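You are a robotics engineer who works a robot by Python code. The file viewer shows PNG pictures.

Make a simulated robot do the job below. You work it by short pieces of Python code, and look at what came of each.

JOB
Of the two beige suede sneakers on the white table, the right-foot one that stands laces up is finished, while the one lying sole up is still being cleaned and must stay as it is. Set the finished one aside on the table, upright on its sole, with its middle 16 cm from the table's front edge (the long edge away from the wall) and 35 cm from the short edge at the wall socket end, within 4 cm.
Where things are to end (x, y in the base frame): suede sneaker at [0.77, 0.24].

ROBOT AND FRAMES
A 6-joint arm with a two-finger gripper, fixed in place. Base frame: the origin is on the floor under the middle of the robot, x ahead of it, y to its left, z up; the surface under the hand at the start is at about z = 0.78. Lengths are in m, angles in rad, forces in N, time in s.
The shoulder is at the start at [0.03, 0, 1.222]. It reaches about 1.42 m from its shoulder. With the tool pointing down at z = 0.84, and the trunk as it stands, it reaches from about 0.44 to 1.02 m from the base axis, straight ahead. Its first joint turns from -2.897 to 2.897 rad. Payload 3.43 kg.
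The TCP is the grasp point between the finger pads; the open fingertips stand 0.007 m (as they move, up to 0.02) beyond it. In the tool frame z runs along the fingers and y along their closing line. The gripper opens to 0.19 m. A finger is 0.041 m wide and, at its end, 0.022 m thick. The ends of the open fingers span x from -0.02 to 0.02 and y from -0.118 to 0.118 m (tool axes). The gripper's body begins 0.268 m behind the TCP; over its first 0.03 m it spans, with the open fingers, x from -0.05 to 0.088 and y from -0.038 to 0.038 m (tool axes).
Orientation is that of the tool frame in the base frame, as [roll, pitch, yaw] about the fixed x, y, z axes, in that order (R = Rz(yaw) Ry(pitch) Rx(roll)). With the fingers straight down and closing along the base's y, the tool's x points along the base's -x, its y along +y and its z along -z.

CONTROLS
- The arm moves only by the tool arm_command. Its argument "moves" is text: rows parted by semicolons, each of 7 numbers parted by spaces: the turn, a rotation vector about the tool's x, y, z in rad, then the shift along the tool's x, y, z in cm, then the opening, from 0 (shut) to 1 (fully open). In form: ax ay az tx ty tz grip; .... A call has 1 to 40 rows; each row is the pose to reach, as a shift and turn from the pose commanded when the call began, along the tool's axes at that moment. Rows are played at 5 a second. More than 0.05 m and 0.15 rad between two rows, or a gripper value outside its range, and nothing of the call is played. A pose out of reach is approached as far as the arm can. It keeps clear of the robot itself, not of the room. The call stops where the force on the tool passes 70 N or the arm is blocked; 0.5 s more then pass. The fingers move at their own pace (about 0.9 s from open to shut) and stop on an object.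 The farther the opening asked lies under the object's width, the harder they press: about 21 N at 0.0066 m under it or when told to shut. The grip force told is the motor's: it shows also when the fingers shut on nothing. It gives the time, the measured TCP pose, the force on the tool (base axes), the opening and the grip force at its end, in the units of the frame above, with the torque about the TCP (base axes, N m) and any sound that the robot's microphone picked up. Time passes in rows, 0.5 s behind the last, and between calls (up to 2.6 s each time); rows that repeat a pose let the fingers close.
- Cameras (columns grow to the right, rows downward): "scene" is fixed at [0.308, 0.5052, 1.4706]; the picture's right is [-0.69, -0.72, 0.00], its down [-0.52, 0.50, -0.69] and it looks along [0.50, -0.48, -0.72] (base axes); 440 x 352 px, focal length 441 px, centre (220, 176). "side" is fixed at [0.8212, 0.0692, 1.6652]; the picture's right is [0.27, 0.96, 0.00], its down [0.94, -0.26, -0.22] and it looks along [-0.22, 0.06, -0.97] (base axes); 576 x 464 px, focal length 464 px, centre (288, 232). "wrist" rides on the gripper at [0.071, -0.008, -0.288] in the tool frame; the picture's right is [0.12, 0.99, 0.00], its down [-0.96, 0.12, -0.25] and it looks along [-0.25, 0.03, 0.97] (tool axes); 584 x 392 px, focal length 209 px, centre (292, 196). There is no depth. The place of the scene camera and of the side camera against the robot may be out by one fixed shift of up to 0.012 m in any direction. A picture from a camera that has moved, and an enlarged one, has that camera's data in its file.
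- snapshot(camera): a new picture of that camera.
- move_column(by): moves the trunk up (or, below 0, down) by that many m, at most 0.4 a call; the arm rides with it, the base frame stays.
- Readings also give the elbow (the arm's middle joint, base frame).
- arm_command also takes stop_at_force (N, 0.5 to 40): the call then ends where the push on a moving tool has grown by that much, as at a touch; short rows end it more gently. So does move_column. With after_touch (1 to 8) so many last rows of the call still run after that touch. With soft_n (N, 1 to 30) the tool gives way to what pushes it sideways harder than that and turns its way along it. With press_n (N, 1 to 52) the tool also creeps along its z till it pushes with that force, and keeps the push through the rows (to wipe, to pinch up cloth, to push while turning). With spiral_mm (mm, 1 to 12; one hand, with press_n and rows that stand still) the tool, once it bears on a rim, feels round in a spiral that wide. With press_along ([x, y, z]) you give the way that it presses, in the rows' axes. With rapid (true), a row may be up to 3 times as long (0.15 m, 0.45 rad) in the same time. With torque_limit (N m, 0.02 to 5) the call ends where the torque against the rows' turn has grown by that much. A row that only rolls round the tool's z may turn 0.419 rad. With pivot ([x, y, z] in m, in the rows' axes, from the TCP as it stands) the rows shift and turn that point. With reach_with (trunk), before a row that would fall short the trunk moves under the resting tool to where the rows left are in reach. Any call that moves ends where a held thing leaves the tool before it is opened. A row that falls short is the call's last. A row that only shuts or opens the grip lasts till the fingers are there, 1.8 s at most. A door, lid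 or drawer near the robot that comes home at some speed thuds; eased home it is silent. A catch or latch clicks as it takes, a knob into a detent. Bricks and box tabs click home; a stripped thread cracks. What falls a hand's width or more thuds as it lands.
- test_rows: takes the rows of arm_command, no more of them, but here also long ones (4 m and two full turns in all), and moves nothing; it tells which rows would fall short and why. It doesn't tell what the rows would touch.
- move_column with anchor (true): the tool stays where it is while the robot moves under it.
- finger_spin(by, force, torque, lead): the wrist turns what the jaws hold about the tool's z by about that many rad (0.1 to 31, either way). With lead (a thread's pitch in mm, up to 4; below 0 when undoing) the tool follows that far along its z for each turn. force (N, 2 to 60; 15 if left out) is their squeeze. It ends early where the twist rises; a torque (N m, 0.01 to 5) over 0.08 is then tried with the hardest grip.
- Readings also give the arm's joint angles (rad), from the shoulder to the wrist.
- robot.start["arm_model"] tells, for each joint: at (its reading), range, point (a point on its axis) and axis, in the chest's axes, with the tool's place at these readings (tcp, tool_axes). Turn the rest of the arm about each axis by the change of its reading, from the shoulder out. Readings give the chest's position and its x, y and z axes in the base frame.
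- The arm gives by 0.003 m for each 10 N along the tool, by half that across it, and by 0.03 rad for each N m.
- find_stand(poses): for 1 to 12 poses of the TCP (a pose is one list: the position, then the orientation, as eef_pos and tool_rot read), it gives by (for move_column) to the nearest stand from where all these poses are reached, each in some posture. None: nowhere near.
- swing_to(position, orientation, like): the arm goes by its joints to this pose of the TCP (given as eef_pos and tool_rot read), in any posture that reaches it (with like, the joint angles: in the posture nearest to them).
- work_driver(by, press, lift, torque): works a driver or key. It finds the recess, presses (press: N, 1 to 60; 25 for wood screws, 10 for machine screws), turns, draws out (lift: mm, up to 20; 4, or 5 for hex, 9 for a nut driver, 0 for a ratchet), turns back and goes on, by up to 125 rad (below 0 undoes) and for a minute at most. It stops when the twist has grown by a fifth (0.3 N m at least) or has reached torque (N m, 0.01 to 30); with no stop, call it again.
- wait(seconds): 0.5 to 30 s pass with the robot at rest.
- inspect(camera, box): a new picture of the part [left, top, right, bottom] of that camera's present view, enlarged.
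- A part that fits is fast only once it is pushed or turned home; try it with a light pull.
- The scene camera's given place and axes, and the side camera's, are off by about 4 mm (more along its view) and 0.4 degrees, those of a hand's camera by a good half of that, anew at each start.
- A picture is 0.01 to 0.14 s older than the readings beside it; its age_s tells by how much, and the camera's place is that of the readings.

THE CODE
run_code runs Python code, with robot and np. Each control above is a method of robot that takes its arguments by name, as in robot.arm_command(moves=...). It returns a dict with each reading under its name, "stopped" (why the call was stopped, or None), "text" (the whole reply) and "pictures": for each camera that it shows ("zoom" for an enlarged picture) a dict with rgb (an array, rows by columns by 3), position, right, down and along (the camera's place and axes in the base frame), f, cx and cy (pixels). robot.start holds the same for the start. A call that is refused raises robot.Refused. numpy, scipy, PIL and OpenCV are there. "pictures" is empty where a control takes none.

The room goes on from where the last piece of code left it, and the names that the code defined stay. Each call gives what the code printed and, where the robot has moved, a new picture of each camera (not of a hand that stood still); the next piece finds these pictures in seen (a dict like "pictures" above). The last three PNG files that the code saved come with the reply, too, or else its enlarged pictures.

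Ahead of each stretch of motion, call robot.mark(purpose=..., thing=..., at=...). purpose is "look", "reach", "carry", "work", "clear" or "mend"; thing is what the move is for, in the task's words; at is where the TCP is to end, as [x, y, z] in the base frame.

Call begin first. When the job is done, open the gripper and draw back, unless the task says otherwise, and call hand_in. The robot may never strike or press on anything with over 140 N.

Request:
begin()

```text
The code runs in /workdir/runs/start0.
time_s: 0.0
eef_pos: [0.6103, 0.4145, 1.0176]
tool_rot: [3.141, 0.0, 3.141]
force: [-0.7, 0.0, -0.2]
wrist_torque: [-0.01, -0.02, 0.02]
grip_width: 0.19
grasp_force: 0.1
joint angles: [-0.621, 0.585, 0.0, 1.677, 0.0, 0.881, 0.621]
elbow: [0.3131, 0.2047, 1.6733]
trunk travel left (down, up): [-0.199, 0.241]
chest position: [0.0018, 0.0012, 1.2197]
chest axes: [[1.0, -0.0002, -0.0008], [0.0002, 1.0, -0.0001], [0.0008, 0.0001, 1.0]]
at 0 s; pictures: scene, wrist, side
```

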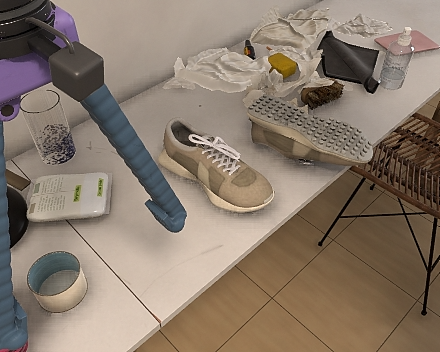

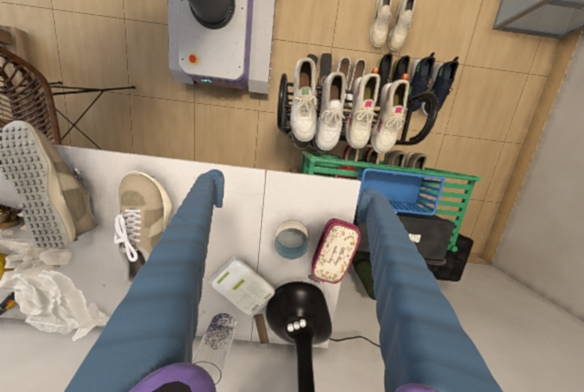

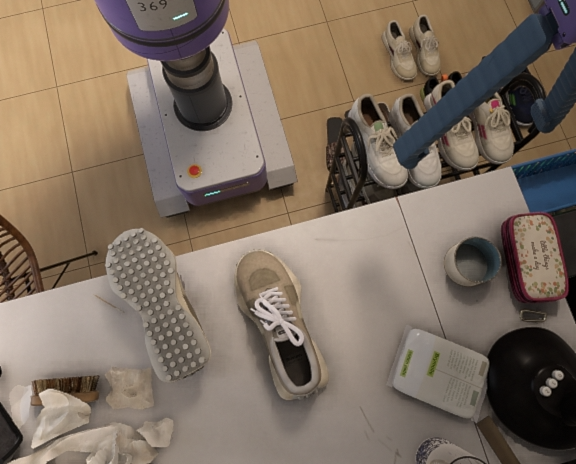

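```python
import pprint
print({k:v for k,v in robot.start.items() if k not in('pictures','text')})
P=robot.start['pictures']
for k,p in P.items(): print(k,{a:b for a,b in p.items() if a!='rgb'})
def ray(p,u,v):
    d=np.array(p['along'])+np.array(p['right'])*(u-p['cx'])/p['f']+np.array(p['down'])*(v-p['cy'])/p['f']
    return np.array(p['position']),d
def onz(p,u,v,z):
    o,d=ray(p,u,v); return o+d*(z-o[2])/d[2]
def proj(p,X):
    d=np.array(X)-np.array(p['position']); w=d@np.array(p['along'])
    return np.array([p['cx']+p['f']*(d@np.array(p['right']))/w,p['cy']+p['f']*(d@np.array(p['down']))/w])
def tri(*obs):
    A=np.zeros((3,3));b=np.zeros(3)
    for p,u,v in obs:
        o,d=ray(p,u,v);d=d/np.linalg.norm(d);M=np.eye(3)-np.outer(d,d);A+=M;b+=M@o
    X=np.linalg.solve(A,b)
    return X.round(4),[ (proj(p,X)-[u,v]).round(1) for p,u,v in obs]
for k in P: print(k,proj(P[k],[.77,.24,.78]))
for uv in [(0,303),(397,197),(511,167),(255,250),(300,398),(470,260),(440,370),(390,385),(408,327)]: print(uv,onz(P['side'],*uv,.78))
a=robot.inspect(camera='side',box=[200,230,380,420])
b=robot.inspect(camera='scene',box=[140,100,300,230])
c=robot.inspect(camera='side',box=[320,140,576,464])
```

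```text
{'stopped': None, 'time_s': 0.0, 'eef_pos': [0.6103, 0.4145, 1.0176], 'tool_rot': [3.141, 0.0, 3.141], 'force': [-0.7, 0.0, -0.2], 'wrist_torque': [-0.01, -0.02, 0.02], 'grip_width': 0.19, 'grasp_force': 0.1, 'joint angles': [-0.621, 0.585, 0.0, 1.677, 0.0, 0.881, 0.621], 'elbow': [0.3131, 0.2047, 1.6733], 'trunk travel left (down, up)': [-0.199, 0.241], 'chest position': [0.0018, 0.0012, 1.2197], 'chest axes': [[1.0, -0.0002, -0.0008], [0.0002, 1.0, -0.0001], [0.0008, 0.0001, 1.0]], 'arm_model': {'at': [-0.62169, 0.58399, 0.0, 1.67656, 0.0, 0.88104, 0.62169], 'range': [[-2.86234, 2.86234], [-1.46608, 2.05949], [0.0, 0.0], [0.03491, 2.56563], [-2.86234, 2.86234], [-2.00713, 2.00713], [-3.00197, 3.00197]], 'point': [[0.0292, -0.0001, -0.1765], [0.0291, -0.0001, 0.0015], [0.1056, 0.0548, 0.1442], [0.3147, 0.2047, 0.4525], [0.4244, 0.2832, 0.3997], [0.6079, 0.4146, 0.2138], [0.6079, 0.4146, 0.1438]], 'axis': [[0.0008, 0.0001, -1.0], [-0.5824, 0.8129, -0.0004], [0.0, 0.0, 0.0], [-0.5824, 0.8129, -0.0004], [0.6276, 0.4493, -0.6358], [-0.5824, 0.8129, -0.0004], [0.0008, 0.0001, -1.0]], 'slides': [False, False, False, False, False, False, False], 'tcp': [0.6082, 0.4146, -0.2012], 'tool_axes': [[-1.0, 0.0001, -0.0008], [0.0001, 1.0, 0.0001], [0.0008, 0.0001, -1.0]]}}
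scene {'position': array([0.308 , 0.5052, 1.4706]), 'right': array([-0.6926, -0.7213,  0.    ]), 'down': array([-0.5211,  0.5004, -0.6914]), 'along': array([ 0.4987, -0.4789, -0.7225]), 'f': 441.2, 'cx': 220.0, 'cy': 176.0, 'age_s': 0.057}
wrist {'position': array([0.5387, 0.406 , 1.3048]), 'right': array([-0.1186,  0.9929,  0.002 ]), 'down': array([0.9619, 0.1145, 0.2482]), 'along': array([ 0.2462,  0.0313, -0.9688]), 'f': 209.0, 'cx': 292.0, 'cy': 196.0, 'age_s': 0.04}
side {'position': array([0.8212, 0.0692, 1.6652]), 'right': array([0.2707, 0.9627, 0.    ]), 'down': array([ 0.9382, -0.2638, -0.2239]), 'along': array([-0.2155,  0.0606, -0.9746]), 'f': 463.5, 'cx': 288.0, 'cy': 232.0, 'age_s': 0.044}
scene [153.69732357 229.59475155]
wrist [219.87922267 223.32004643]
side [366.93776702 287.10171463]
(0, 303) [ 0.61063761 -0.43792637  0.78      ]
(397, 197) [0.61537029 0.35288359 0.78      ]
(511, 167) [0.61770277 0.59548682 0.78      ]
(255, 250) [0.64264836 0.0528279  0.78      ]
(300, 398) [0.92821707 0.0616854  0.78      ]
(470, 260) [0.77414245 0.44785432 0.78      ]
(440, 370) [0.95093525 0.3223365  0.78      ]
(390, 385) [0.95101863 0.22570366 0.78      ]
(408, 327) [0.86186467 0.29106462 0.78      ]
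at 0 s; pictures: 002_zoom.png, 003_zoom.png, 004_zoom.png
```

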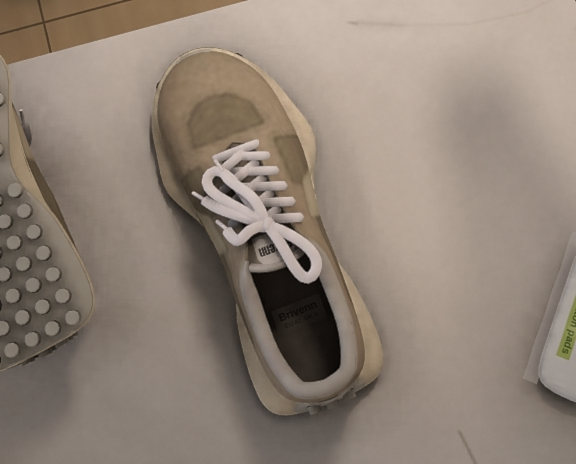

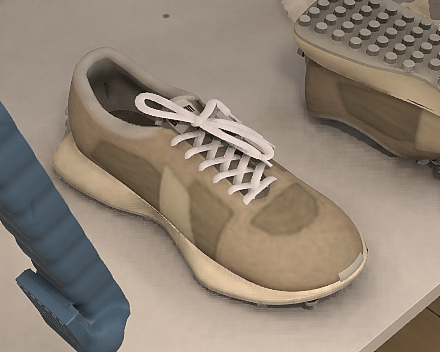

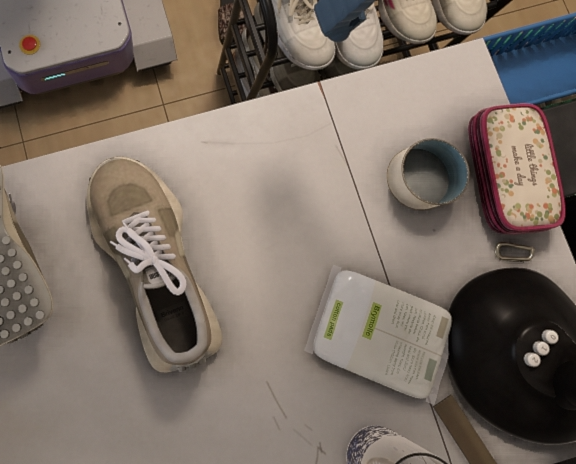

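```python
import cv2
from PIL import Image
A=a['pictures']['zoom'];B=b['pictures']['zoom'];C=c['pictures']['zoom']
print({k:v for k,v in A.items() if k!='rgb'})
def ortho(p,z,x0=.55,x1=1.1,y0=-.15,y1=.55,s=1400):
    xs=np.arange(x0,x1,1/s);ys=np.arange(y0,y1,1/s)
    X,Y=np.meshgrid(xs,ys,indexing='ij')
    d=np.stack([X,Y,np.full_like(X,z)],-1)-p['position'];w=d@p['along']
    u=p['cx']+p['f']*(d@p['right'])/w;v=p['cy']+p['f']*(d@p['down'])/w
    im=cv2.remap(np.ascontiguousarray(p['rgb']),(u-.5).astype('f4'),(v-.5).astype('f4'),cv2.INTER_CUBIC)
    ov=im.copy()
    for x in np.arange(np.ceil(x0/.05)*.05,x1,.05):
        r=int(round((x-x0)*s));cv2.line(ov,(0,r),(im.shape[1],r),(0,255,255),1);cv2.putText(im,'%.2f'%x,(2,r-2),0,.45,(255,0,0),1)
    for y in np.arange(np.ceil(y0/.05)*.05,y1,.05):
        r=int(round((y-y0)*s));cv2.line(ov,(r,0),(r,im.shape[0]),(0,255,255),1);cv2.putText(im,'%.2f'%y,(r+2,12),0,.45,(255,0,0),1)
    return cv2.addWeighted(im,.75,ov,.25,0)
S=robot.inspect(camera='side',box=[180,180,532,464])['pictures']['zoom']
SC=robot.inspect(camera='scene',box=[10,90,310,330])['pictures']['zoom']
W=robot.inspect(camera='wrist',box=[60,160,250,290])['pictures']['zoom']
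Image.fromarray(ortho(S,.78)).save('o1.png');Image.fromarray(ortho(SC,.78)).save('o2.png');Image.fromarray(W['rgb']).resize((1168,784)).save('o3.png')
print('seam',tri((P['side'],397,197),(P['scene'],161,324),(P['wrist'],266,170)))
print('knot',tri((A,267,224),(B,200,121)))
print('loop',tri((A,313,281),(B,138,98)))
print('heel top',tri((A,322,393),(B,88,55)))
print('toe',tri((A,200,50),(B,356,265)))
print('patch',tri((A,224,118),(B,285,210)))
```

```text
{'position': array([0.8212, 0.0692, 1.6652]), 'right': array([0.2707, 0.9627, 0.    ]), 'down': array([ 0.9382, -0.2638, -0.2239]), 'along': array([-0.2155,  0.0606, -0.9746]), 'f': 1131.9, 'cx': 283.1, 'cy': 4.9, 'age_s': 0.044}
seam (array([0.6129, 0.3509, 0.7774]), [array([-1.6, -0.4]), array([-1.6, -0.4]), array([ 0.4, -0.1])])
knot (array([0.7908, 0.0646, 0.878 ]), [array([-2.5, -1.1]), array([-2.5,  0.2])])
loop (array([0.8359, 0.0846, 0.8842]), [array([-1.8, -0.8]), array([-1.7,  0.1])])
heel top (array([0.9081, 0.0719, 0.8756]), [array([0.5, 0.3]), array([0.5, 0. ])])
toe (array([0.6484, 0.0486, 0.8215]), [array([-4.7, -2.5]), array([-5.7,  0.6])])
patch (array([0.7083, 0.0556, 0.839 ]), [array([-0.5, -0.2]), array([-0.5,  0.1])])
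at 0 s; pictures: o1.png, o2.png, o3.png
```

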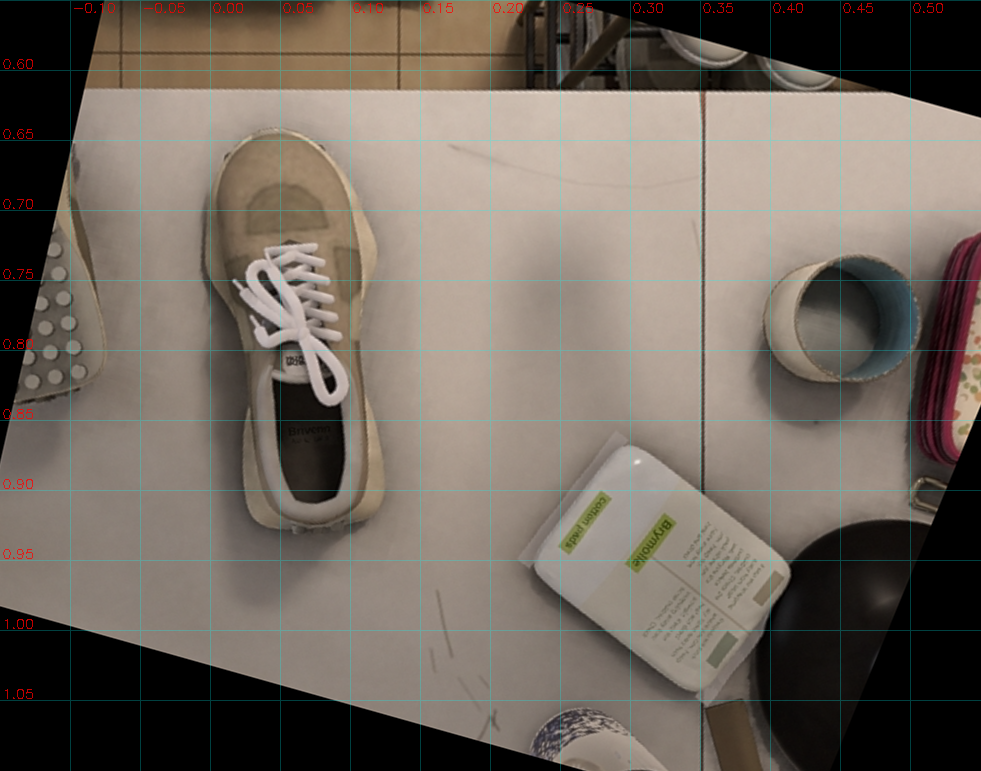

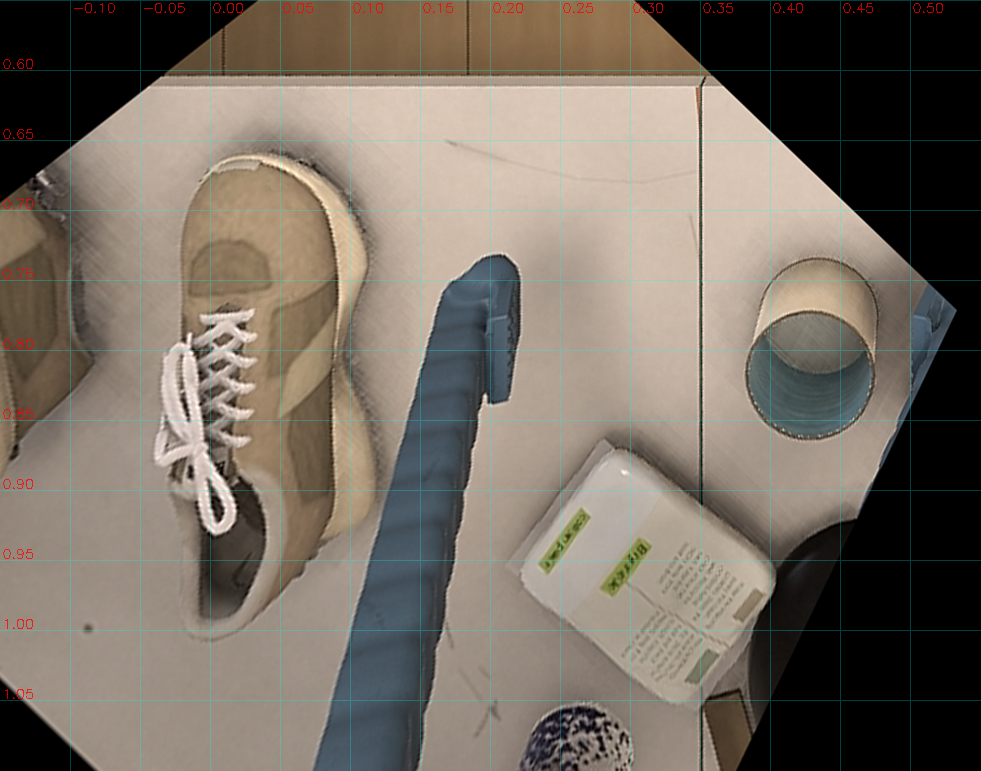

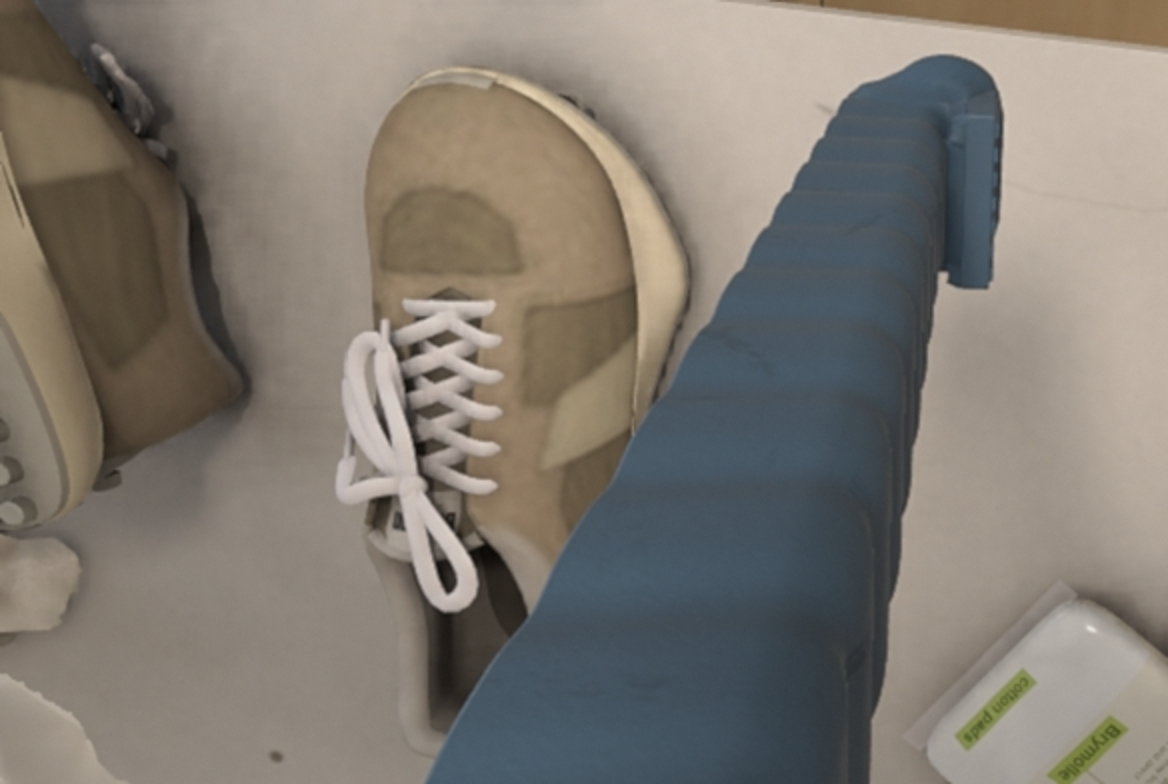

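```python
from scipy.spatial.transform import Rotation as Rot
print('knot 3 views',tri((A,267,224),(B,200,121),(W,206,243.5)), onz(W,206,243.5,.878))
def Rt(yaw): return Rot.from_euler('z',yaw)*Rot.from_euler('xyz',[np.pi,0,np.pi])
cmd={'p':np.array(robot.start['eef_pos']),'R':Rot.from_euler('xyz',robot.start['tool_rot']),'yaw':0.,'g':1.}
def rows(path):
    out=[]
    for p,yaw,g in path:
        rv=(cmd['R'].inv()*Rt(yaw)).as_rotvec();t=cmd['R'].inv().apply(np.array(p)-cmd['p'])*100
        out.append(' '.join('%.4f'%v for v in [*rv,*t,g]))
    return '; '.join(out)
def play(path,**k):
    r=robot.arm_command(moves=rows(path),**k)
    p,yaw,g=path[-1]
    if r['stopped']: cmd.update(p=np.array(r['eef_pos']),R=Rot.from_euler('xyz',r['tool_rot']),yaw=yaw,g=g)
    else: cmd.update(p=np.array(p),R=Rt(yaw),yaw=yaw,g=g)
    print(r['text']);return r
def bez(pts,yaw,g,n):
    pts=[cmd['p']]+[np.array(p,float) for p in pts];out=[]
    for i in range(1,n+1):
        t=i/n;s=t*t*(3-2*t);q=list(pts)
        while len(q)>1:q=[(1-s)*u+s*v for u,v in zip(q,q[1:])]
        out.append((q[0],cmd['yaw']+(yaw-cmd['yaw'])*s,cmd['g']+(g-cmd['g'])*s))
    return out
yaw0=np.radians(5.5)
path=bez([[.797,.064,1.03],[.797,.064,.93]],yaw0,.72,20)
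print(robot.test_rows(moves=rows(path+[([.797,.064,.815],yaw0,.72),([.776,.23,.815],np.radians(-23),.72)]))['text'])
print(max(np.linalg.norm(u[0]-v[0]) for u,v in zip(path,path[1:])))
robot.mark(purpose='reach',thing='suede sneaker standing laces up',at=[.797,.064,.815])
r=play(path)
```

```text
knot 3 views (array([0.7915, 0.065 , 0.8778]), [array([-1.6, -0.2]), array([-3.6,  0.1]), array([-1.3, -1.9])]) [0.79276916 0.06607946 0.878     ]
every row is in reach
0.03927848695110069
time_s: 5.0
eef_pos: [0.7975, 0.065, 0.9314]
tool_rot: [-3.138, -0.004, -3.045]
force: [0.7, 1.0, -0.1]
wrist_torque: [-0.03, -0.03, -0.01]
grip_width: 0.1369
grasp_force: 0.1
joint angles: [-0.087, 0.754, 0.0, 1.562, -0.003, 0.827, -0.009]
elbow: [0.4545, 0.036, 1.6111]
joints allow a turn about the tool's z of: [2.967, -2.967]
trunk travel left (down, up): [-0.199, 0.241]
chest position: [0.0022, 0.0011, 1.2197]
chest axes: [[1.0, -0.0001, -0.0011], [0.0001, 1.0, 0.0], [0.0011, 0.0, 1.0]]
at 5 s; pictures: scene, wrist, side
```

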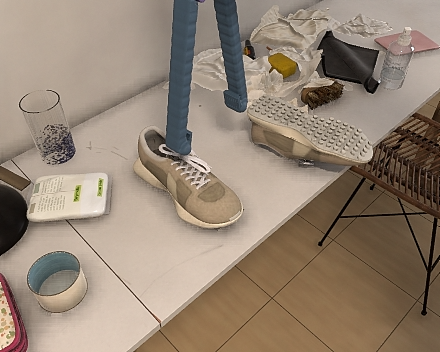

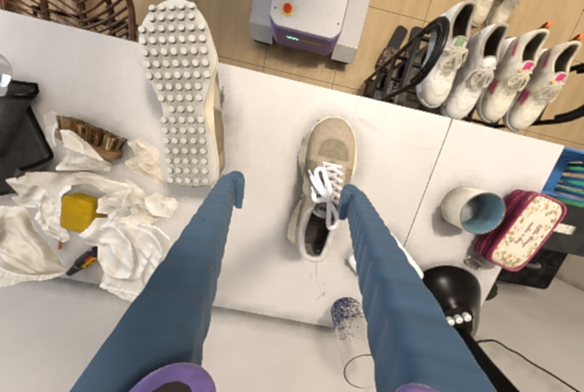

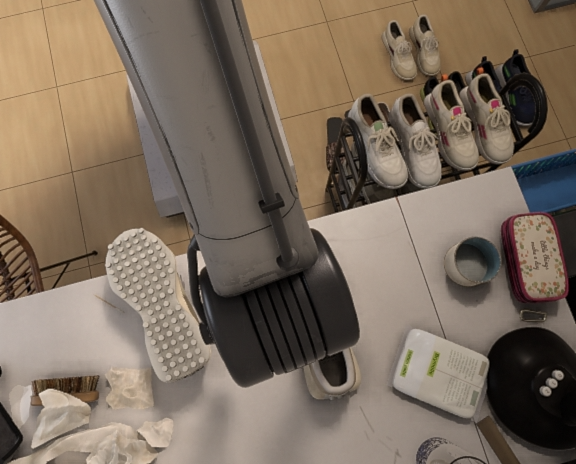

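```python
W2=robot.inspect(camera='wrist',box=[200,100,450,270])['pictures']['zoom']
B2=robot.inspect(camera='scene',box=[110,110,270,238])['pictures']['zoom']
S2=robot.inspect(camera='side',box=[180,180,532,464])['pictures']['zoom']
Image.fromarray(np.hstack([ortho(W2,.80,y0=0,y1=.35),ortho(S2,.80,y0=0,y1=.35),ortho(S,.80,y0=-.05,y1=.2)])).save('o1.png')
Image.fromarray(W2['rgb']).resize((1168,784),Image.BICUBIC).save('o2.png');Image.fromarray(B2['rgb']).resize((880,704),Image.BICUBIC).save('o3.png')
print(W2['rgb'].shape,B2['rgb'].shape,W2['position'])
```

```text
(392, 584, 3) (352, 440, 3) [0.7285 0.0513 1.2183]
at 5 s; pictures: o1.png, o2.png, o3.png
```

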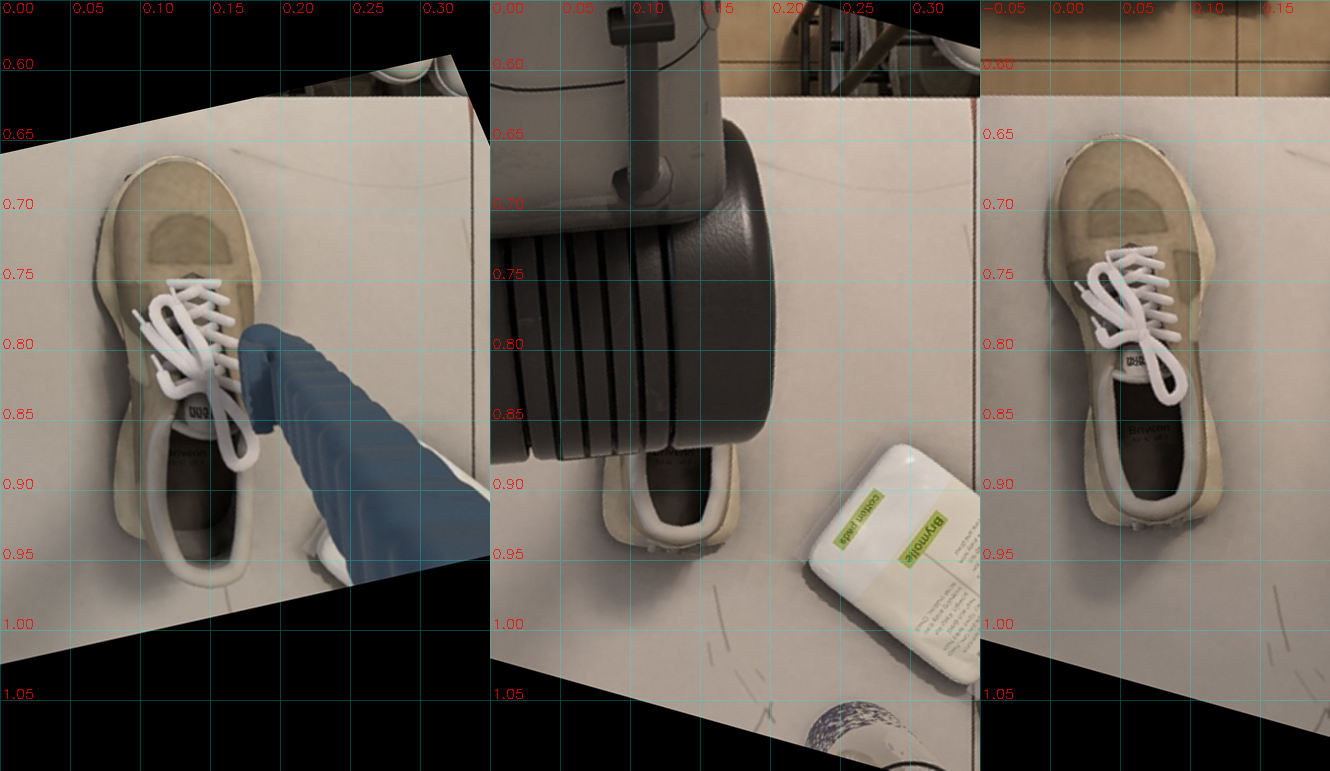

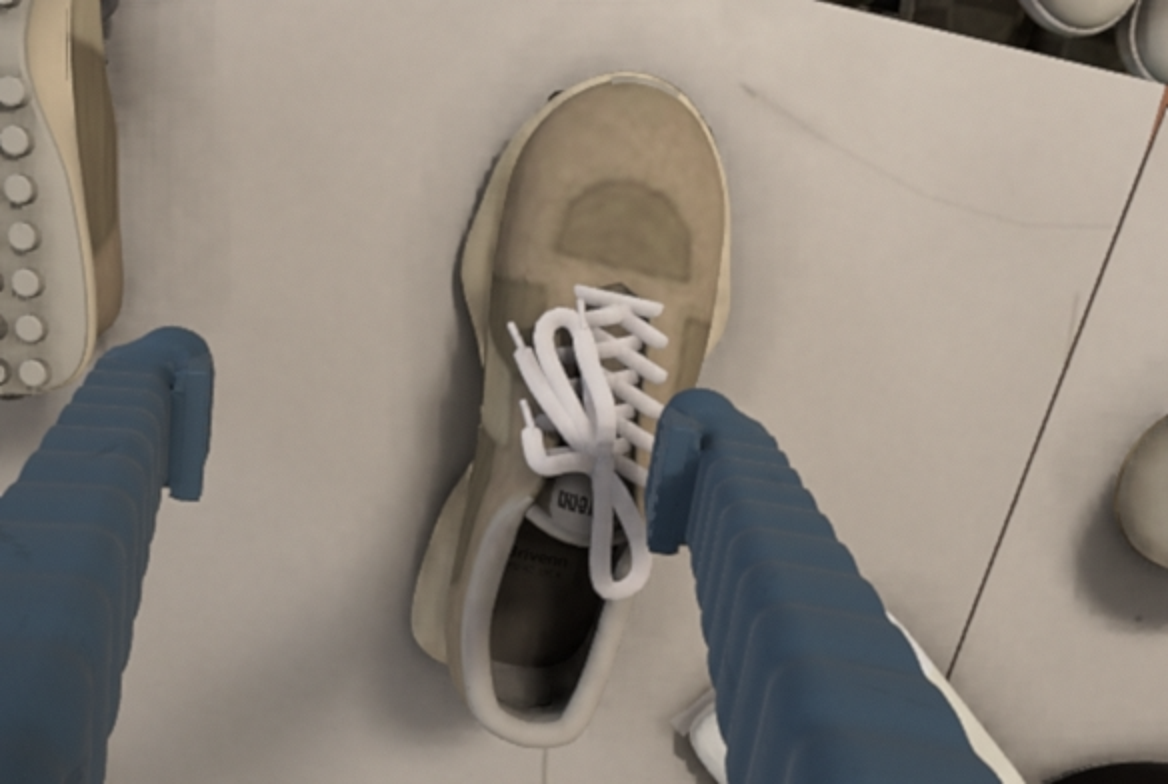

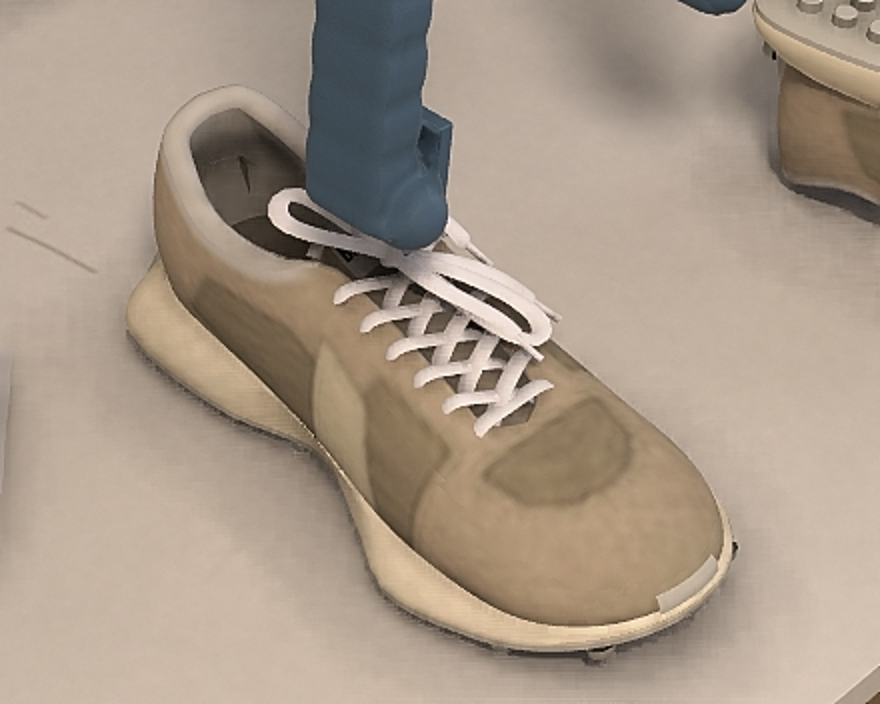

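```python
print('knot',tri((W2,601/2,452/2),(B2,418/2,262/2)))
print('heel top',tri((W2,532/2,734/2),(B2,196/2,103/2),(S2,*proj(S2,[.929,.133,.80]))))
print('patch',tri((W2,626/2,230/2),(B2,562/2,455/2)))
print('toe',tri((W2,640/2,80/2),(B2,692/2,588/2)))
print('old toe',tri((A,200,50),(B,351,267),(W,450/2,77/2)))
for uv in [(462,270),(412,610),(482,430),(730,290)]: print(uv,onz(W2,uv[0]/2,uv[1]/2,.795),onz(W2,uv[0]/2,uv[1]/2,.815))
```

```text
knot (array([0.7992, 0.128 , 0.88  ]), [array([-1.4, -3.4]), array([-3.5, -1.3])])
heel top (array([0.9186, 0.1303, 0.88  ]), [array([-3.4,  0.5]), array([1.3, 0.1]), array([ 3. , -1.3])])
patch (array([0.7233, 0.1265, 0.837 ]), [array([0.2, 0.5]), array([0.7, 0.1])])
toe (array([0.6649, 0.1212, 0.8113]), [array([-0.2, -0.3]), array([-0.3,  0. ])])
old toe (array([0.6495, 0.0497, 0.821 ]), [array([-2.9, -1.5]), array([-2.9, -1. ]), array([ 1.9, -0.4])])
(462, 270) [0.75403002 0.0695931  0.795     ] [0.75282378 0.06872879 0.815     ]
(412, 610) [0.91393104 0.08200922 0.795     ] [0.90516983 0.08055828 0.815     ]
(482, 430) [0.82150739 0.09433791 0.795     ] [0.81711299 0.09230447 0.815     ]
(730, 290) [0.73715848 0.18538894 0.795     ] [0.73674939 0.17905353 0.815     ]
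at 5 s; pictures: none, as the robot has not moved
```

```python
yaw0=np.radians(1.0);G=np.array([.809,.128,.816])
robot.mark(purpose='reach',thing='suede sneaker standing laces up',at=G.tolist())
r=play(bez([[G[0],G[1],.935],[G[0],G[1],.92],G],yaw0,.72,13))
W3=robot.inspect(camera='wrist',box=[170,50,420,290])['pictures']['zoom']
B3=robot.inspect(camera='scene',box=[110,110,270,238])['pictures']['zoom']
```

```text
time_s: 8.0
eef_pos: [0.8082, 0.1286, 0.8149]
tool_rot: [-3.14, -0.002, -3.123]
force: [0.4, 0.0, -0.6]
wrist_torque: [0.06, 0.04, 0.01]
grip_width: 0.1369
grasp_force: 0.1
joint angles: [-0.164, 0.913, 0.0, 1.538, 0.0, 0.691, 0.147]
elbow: [0.502, 0.079, 1.5376]
joints allow a turn about the tool's z of: [2.793, -3.142]
trunk travel left (down, up): [-0.199, 0.241]
chest position: [0.0023, 0.0011, 1.2197]
chest axes: [[1.0, 0.0, -0.0011], [0.0, 1.0, 0.0], [0.0011, 0.0, 1.0]]
at 8 s; pictures: scene, wrist, side, 015_zoom.png, 016_zoom.png
```

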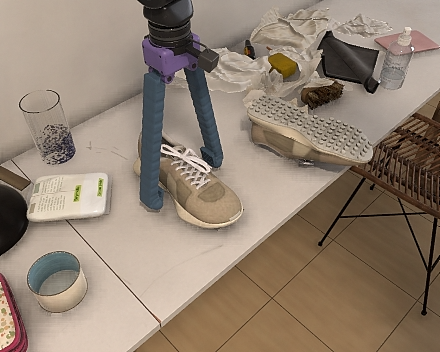

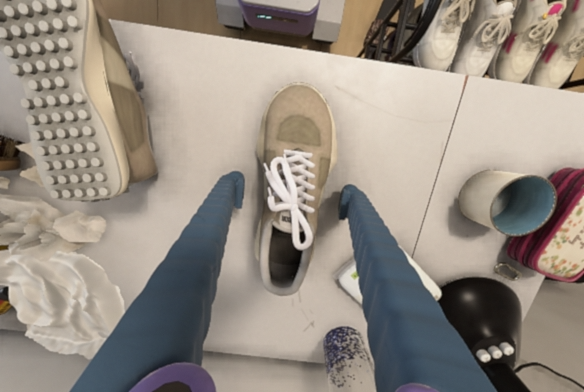

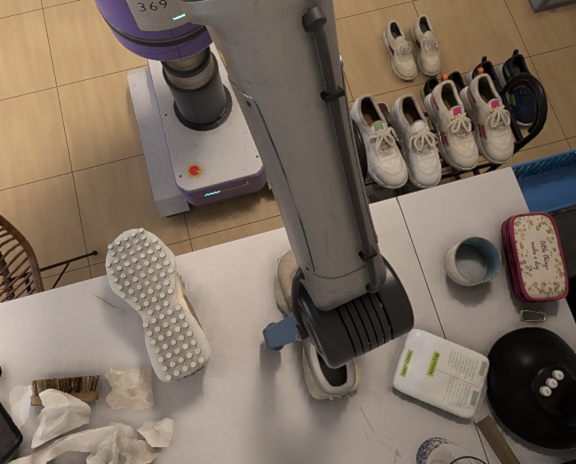

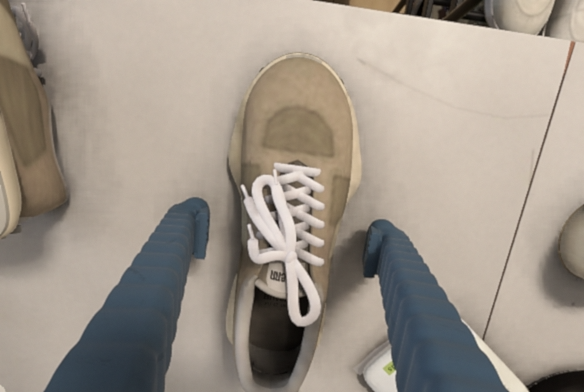

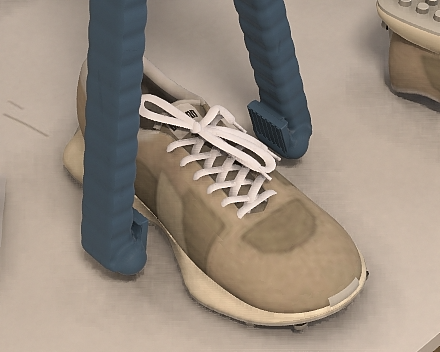

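```python
r=play([(G,yaw0,0.)])
W4=robot.inspect(camera='wrist',box=[170,60,420,310])['pictures']['zoom']
B4=robot.inspect(camera='scene',box=[110,110,270,238])['pictures']['zoom']
```

```text
time_s: 9.4
eef_pos: [0.8075, 0.1294, 0.8186]
tool_rot: [-3.137, -0.001, -3.124]
force: [-0.9, 1.9, 6.1]
mean force: [0.0, 0.59, 2.79]
wrist_torque: [-0.22, 0.07, -0.01]
grip_width: 0.0805
grasp_force: 17.5
joint angles: [-0.168, 0.909, 0.0, 1.536, -0.009, 0.696, 0.155]
elbow: [0.504, 0.0799, 1.537]
joints allow a turn about the tool's z of: [2.793, -3.142]
trunk travel left (down, up): [-0.199, 0.241]
chest position: [0.0017, 0.0012, 1.2197]
chest axes: [[1.0, 0.0, -0.0006], [0.0, 1.0, -0.0001], [0.0006, 0.0001, 1.0]]
at 9 s; pictures: scene, wrist, side, 019_zoom.png, 020_zoom.png
```

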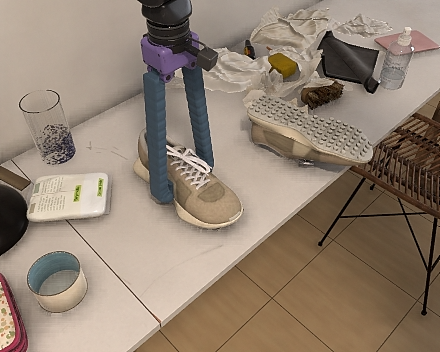

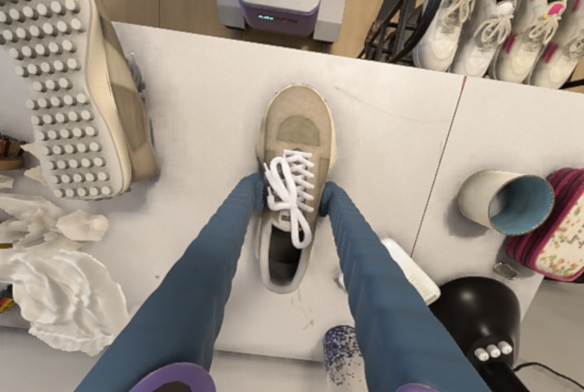

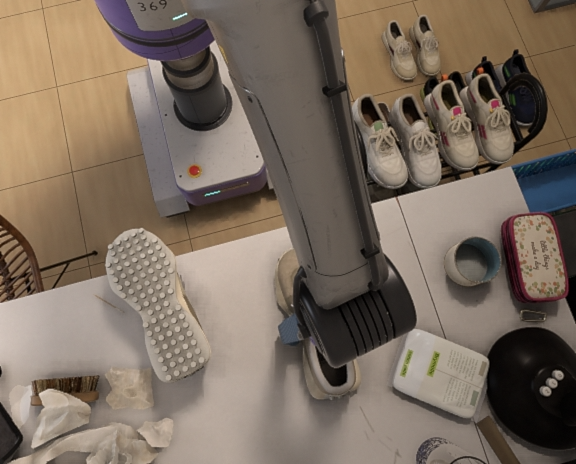

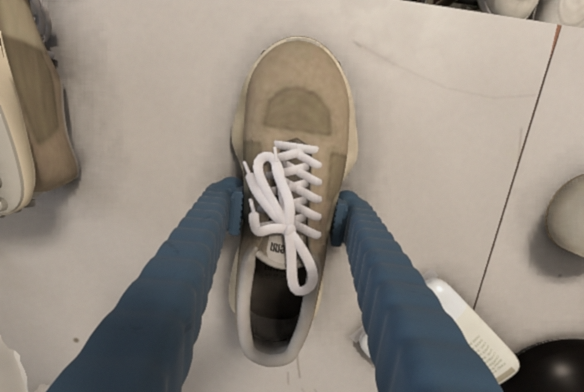

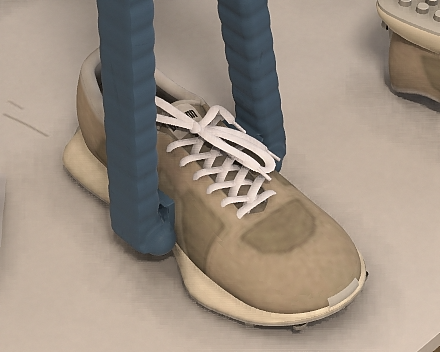

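```python
yaw1=np.radians(-23);T=np.array([.773,.232,.818])
robot.mark(purpose='carry',thing='suede sneaker standing laces up',at=T.tolist())
r=play(bez([[G[0],G[1],.89],[G[0]-.01,G[1]+.01,.89],[T[0],T[1],.89],[T[0],T[1],.842]],yaw1,0.,16) and [(p,y,0.) for p,y,g in bez([[G[0],G[1],.89],[G[0]-.01,G[1]+.01,.89],[T[0],T[1],.89],[T[0],T[1],.842]],yaw1,0.,16)])
W5=robot.inspect(camera='wrist',box=[170,60,420,310])['pictures']['zoom']
B5=robot.inspect(camera='scene',box=[60,140,240,290])['pictures']['zoom']
S5=robot.inspect(camera='side',box=[180,180,532,464])['pictures']['zoom']
```

```text
time_s: 12.9
eef_pos: [0.7717, 0.233, 0.8427]
tool_rot: [3.141, 0.001, 2.744]
force: [-0.3, 0.0, -3.8]
wrist_torque: [0.01, 0.0, 0.04]
grip_width: 0.0805
grasp_force: 16.4
joint angles: [-0.304, 0.864, 0.0, 1.571, 0.0, 0.703, 0.7]
elbow: [0.4723, 0.1381, 1.5565]
joints allow a turn about the tool's z of: [2.269, -3.665]
trunk travel left (down, up): [-0.199, 0.241]
chest position: [0.0011, 0.0009, 1.2199]
chest axes: [[1.0, 0.0, -0.0013], [0.0, 1.0, -0.0001], [0.0013, 0.0001, 1.0]]
at 13 s; pictures: scene, wrist, side, 023_zoom.png, 024_zoom.png, 025_zoom.png
```

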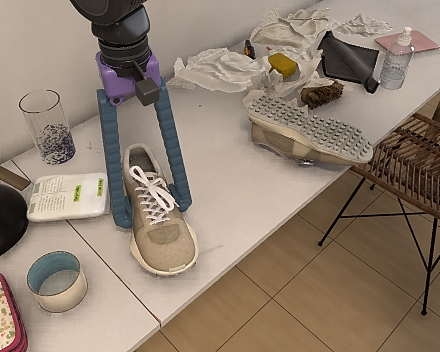

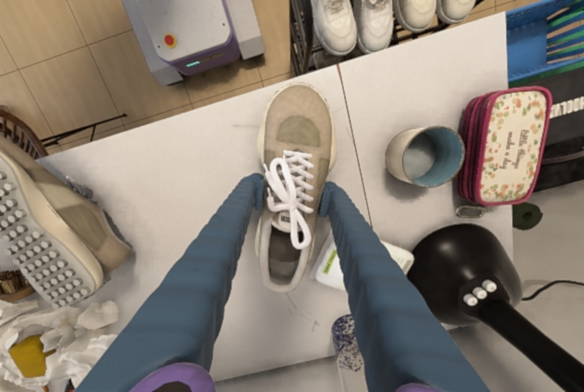

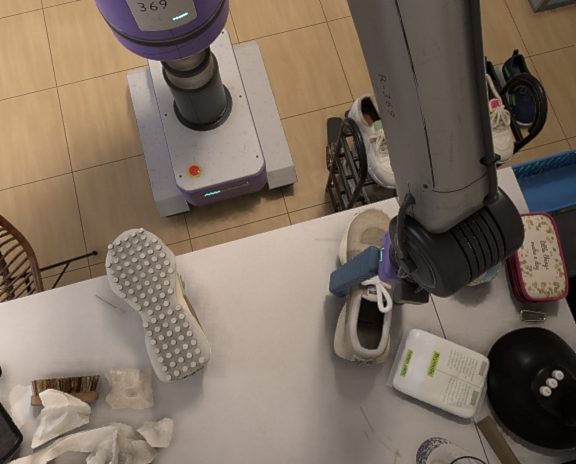

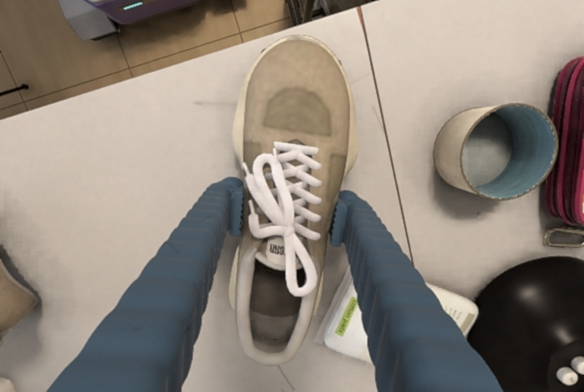

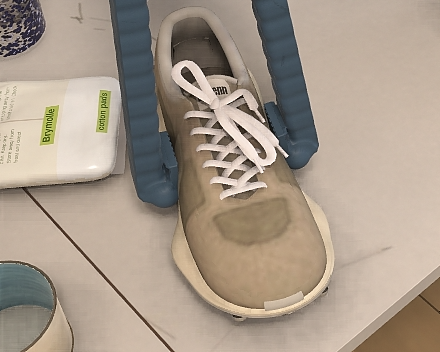

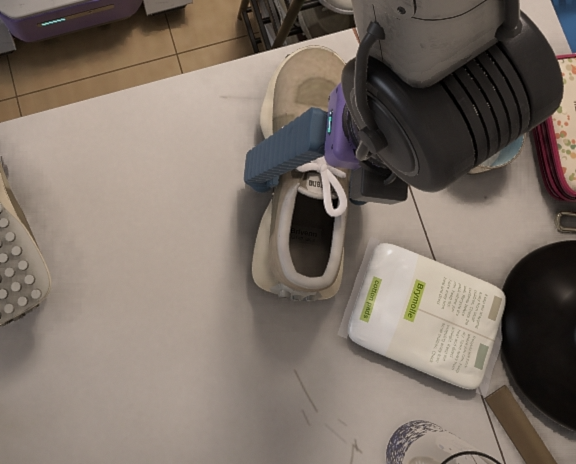

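```python
r=play([([T[0],T[1],z],yaw1,0.) for z in (.837,.832,.827,.823,.820,.818,.8165)],stop_at_force=5)
```

```text
time_s: 15.2
eef_pos: [0.7712, 0.231, 0.8196]
tool_rot: [-3.136, 0.002, 2.744]
force: [0.2, -0.3, -2.2]
wrist_torque: [0.05, 0.05, 0.0]
grip_width: 0.0805
grasp_force: 20.6
joint angles: [-0.305, 0.894, 0.0, 1.569, -0.007, 0.682, 0.71]
elbow: [0.4826, 0.1432, 1.5435]
joints allow a turn about the tool's z of: [2.269, -3.665]
trunk travel left (down, up): [-0.199, 0.241]
chest position: [0.0011, 0.0009, 1.2199]
chest axes: [[1.0, 0.0, -0.0012], [0.0, 1.0, -0.0001], [0.0012, 0.0001, 1.0]]
stopped in row 7: the force on the tool changed by as much as was asked; the commanded pose now lies on the row's line, as far along as the tool got
at 15 s; pictures: scene, wrist, side
```

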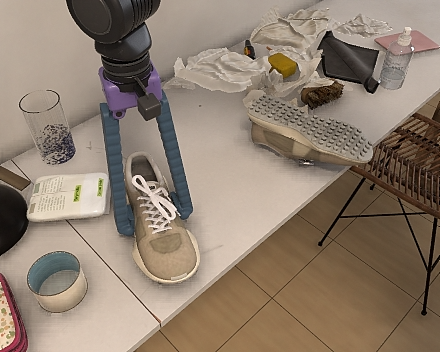

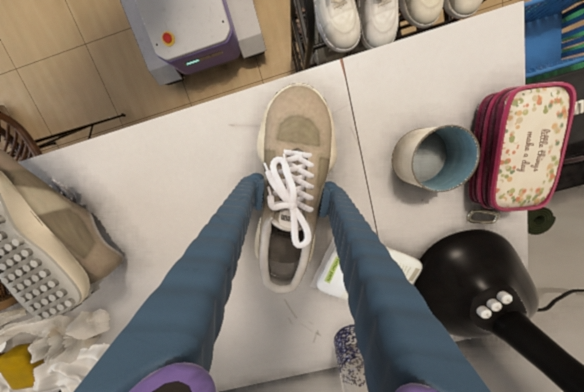

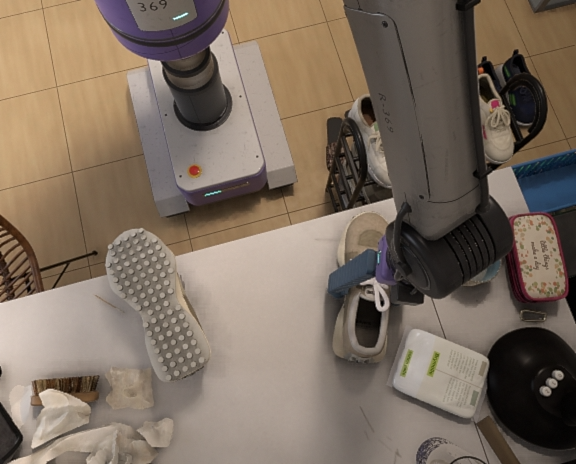

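```python
p0=cmd['p'].copy();E=[.73,.25,1.01]
robot.mark(purpose='clear',thing='suede sneaker standing laces up',at=E)
up=bez([[p0[0],p0[1],.92],[p0[0],p0[1],.98],E],yaw1,1.,11)
path=[(p0,yaw1,.7)]+[(p,y,.7 if p[2]<.9 else 1.) for p,y,g in up]
cmd['R']=Rt(yaw1)
r=play(path)
W6=robot.inspect(camera='wrist',box=[150,100,450,300])['pictures']['zoom']
B6=robot.inspect(camera='scene',box=[60,140,240,290])['pictures']['zoom']
S6=robot.inspect(camera='side',box=[180,180,532,464])['pictures']['zoom']
Image.fromarray(np.hstack([ortho(W6,.80,y0=.08,y1=.42),ortho(S6,.80,y0=.08,y1=.42)])).save('o1.png')
Image.fromarray(B6['rgb']).resize((880,704),Image.BICUBIC).save('o2.png')
Image.fromarray(np.hstack([P['scene']['rgb'],r['pictures']['scene']['rgb']])).resize((1540,616),Image.BICUBIC).save('o3.png')
```

```text
time_s: 18.4
eef_pos: [0.7297, 0.2501, 1.0094]
tool_rot: [3.14, 0.0, 2.743]
force: [0.9, 0.1, -0.2]
wrist_torque: [0.02, -0.04, 0.0]
grip_width: 0.1898
grasp_force: 0.0
joint angles: [-0.342, 0.635, 0.0, 1.595, 0.002, 0.911, 0.74]
elbow: [0.3808, 0.1273, 1.6577]
joints allow a turn about the tool's z of: [2.269, -3.665]
trunk travel left (down, up): [-0.199, 0.241]
chest position: [0.0006, 0.0009, 1.22]
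chest axes: [[1.0, 0.0, -0.0008], [0.0, 1.0, -0.0001], [0.0008, 0.0001, 1.0]]
Traceback (most recent call last):
  File "code10", line 13, in <module>
    Image.fromarray(np.hstack([P['scene']['rgb'],r['pictures']['scene']['rgb']])).resize((1540,616),Image.BICUBIC).save('o3.png')
                                                 ~~~~~~~~~~~~~^^^^^^^^^
KeyError: 'scene'
at 18 s; pictures: scene, wrist, side, o1.png, o2.png
```

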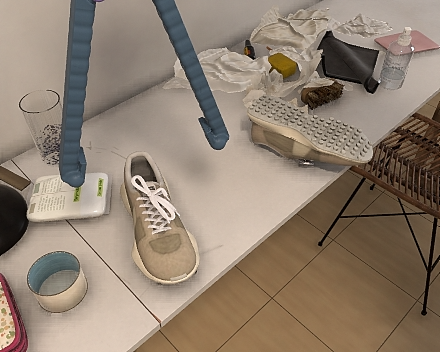

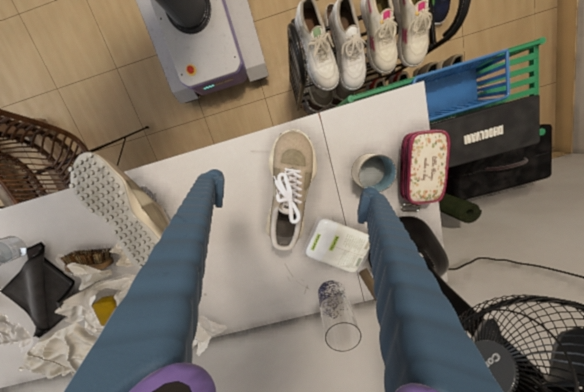

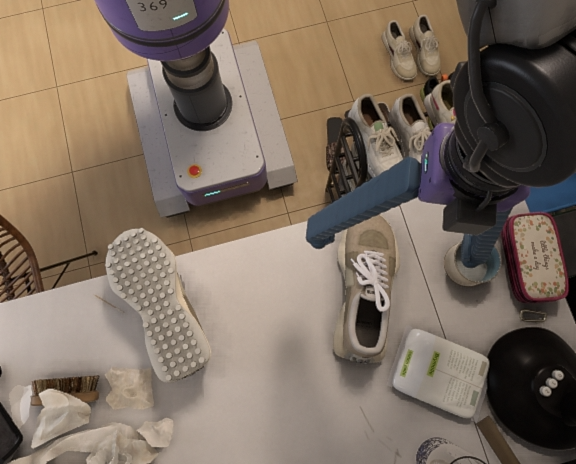

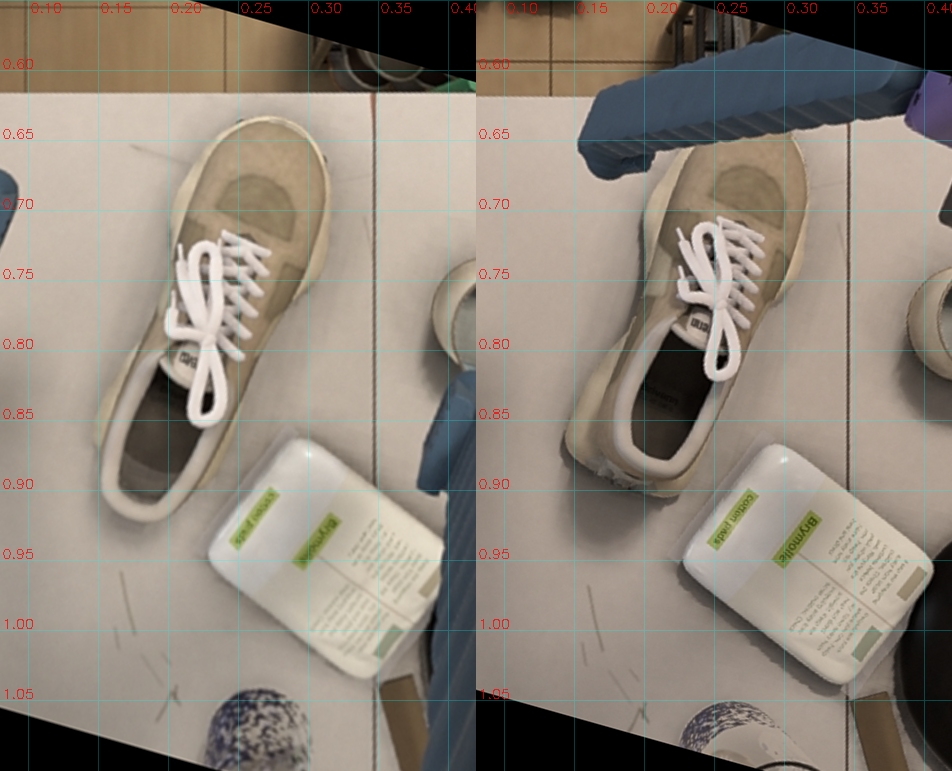

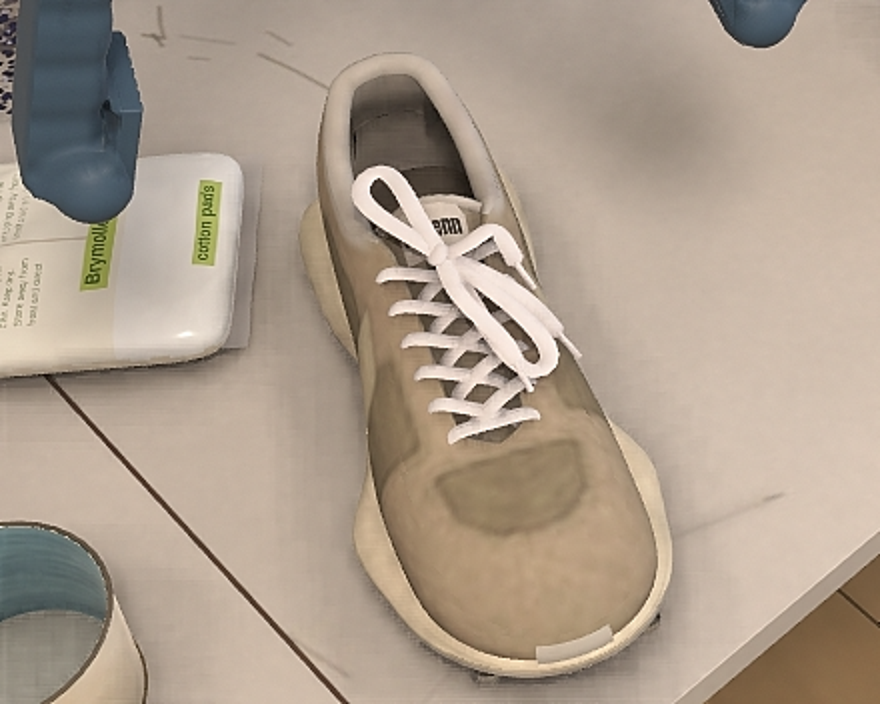

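Request:
hand_in()

```text
Handed in.
```

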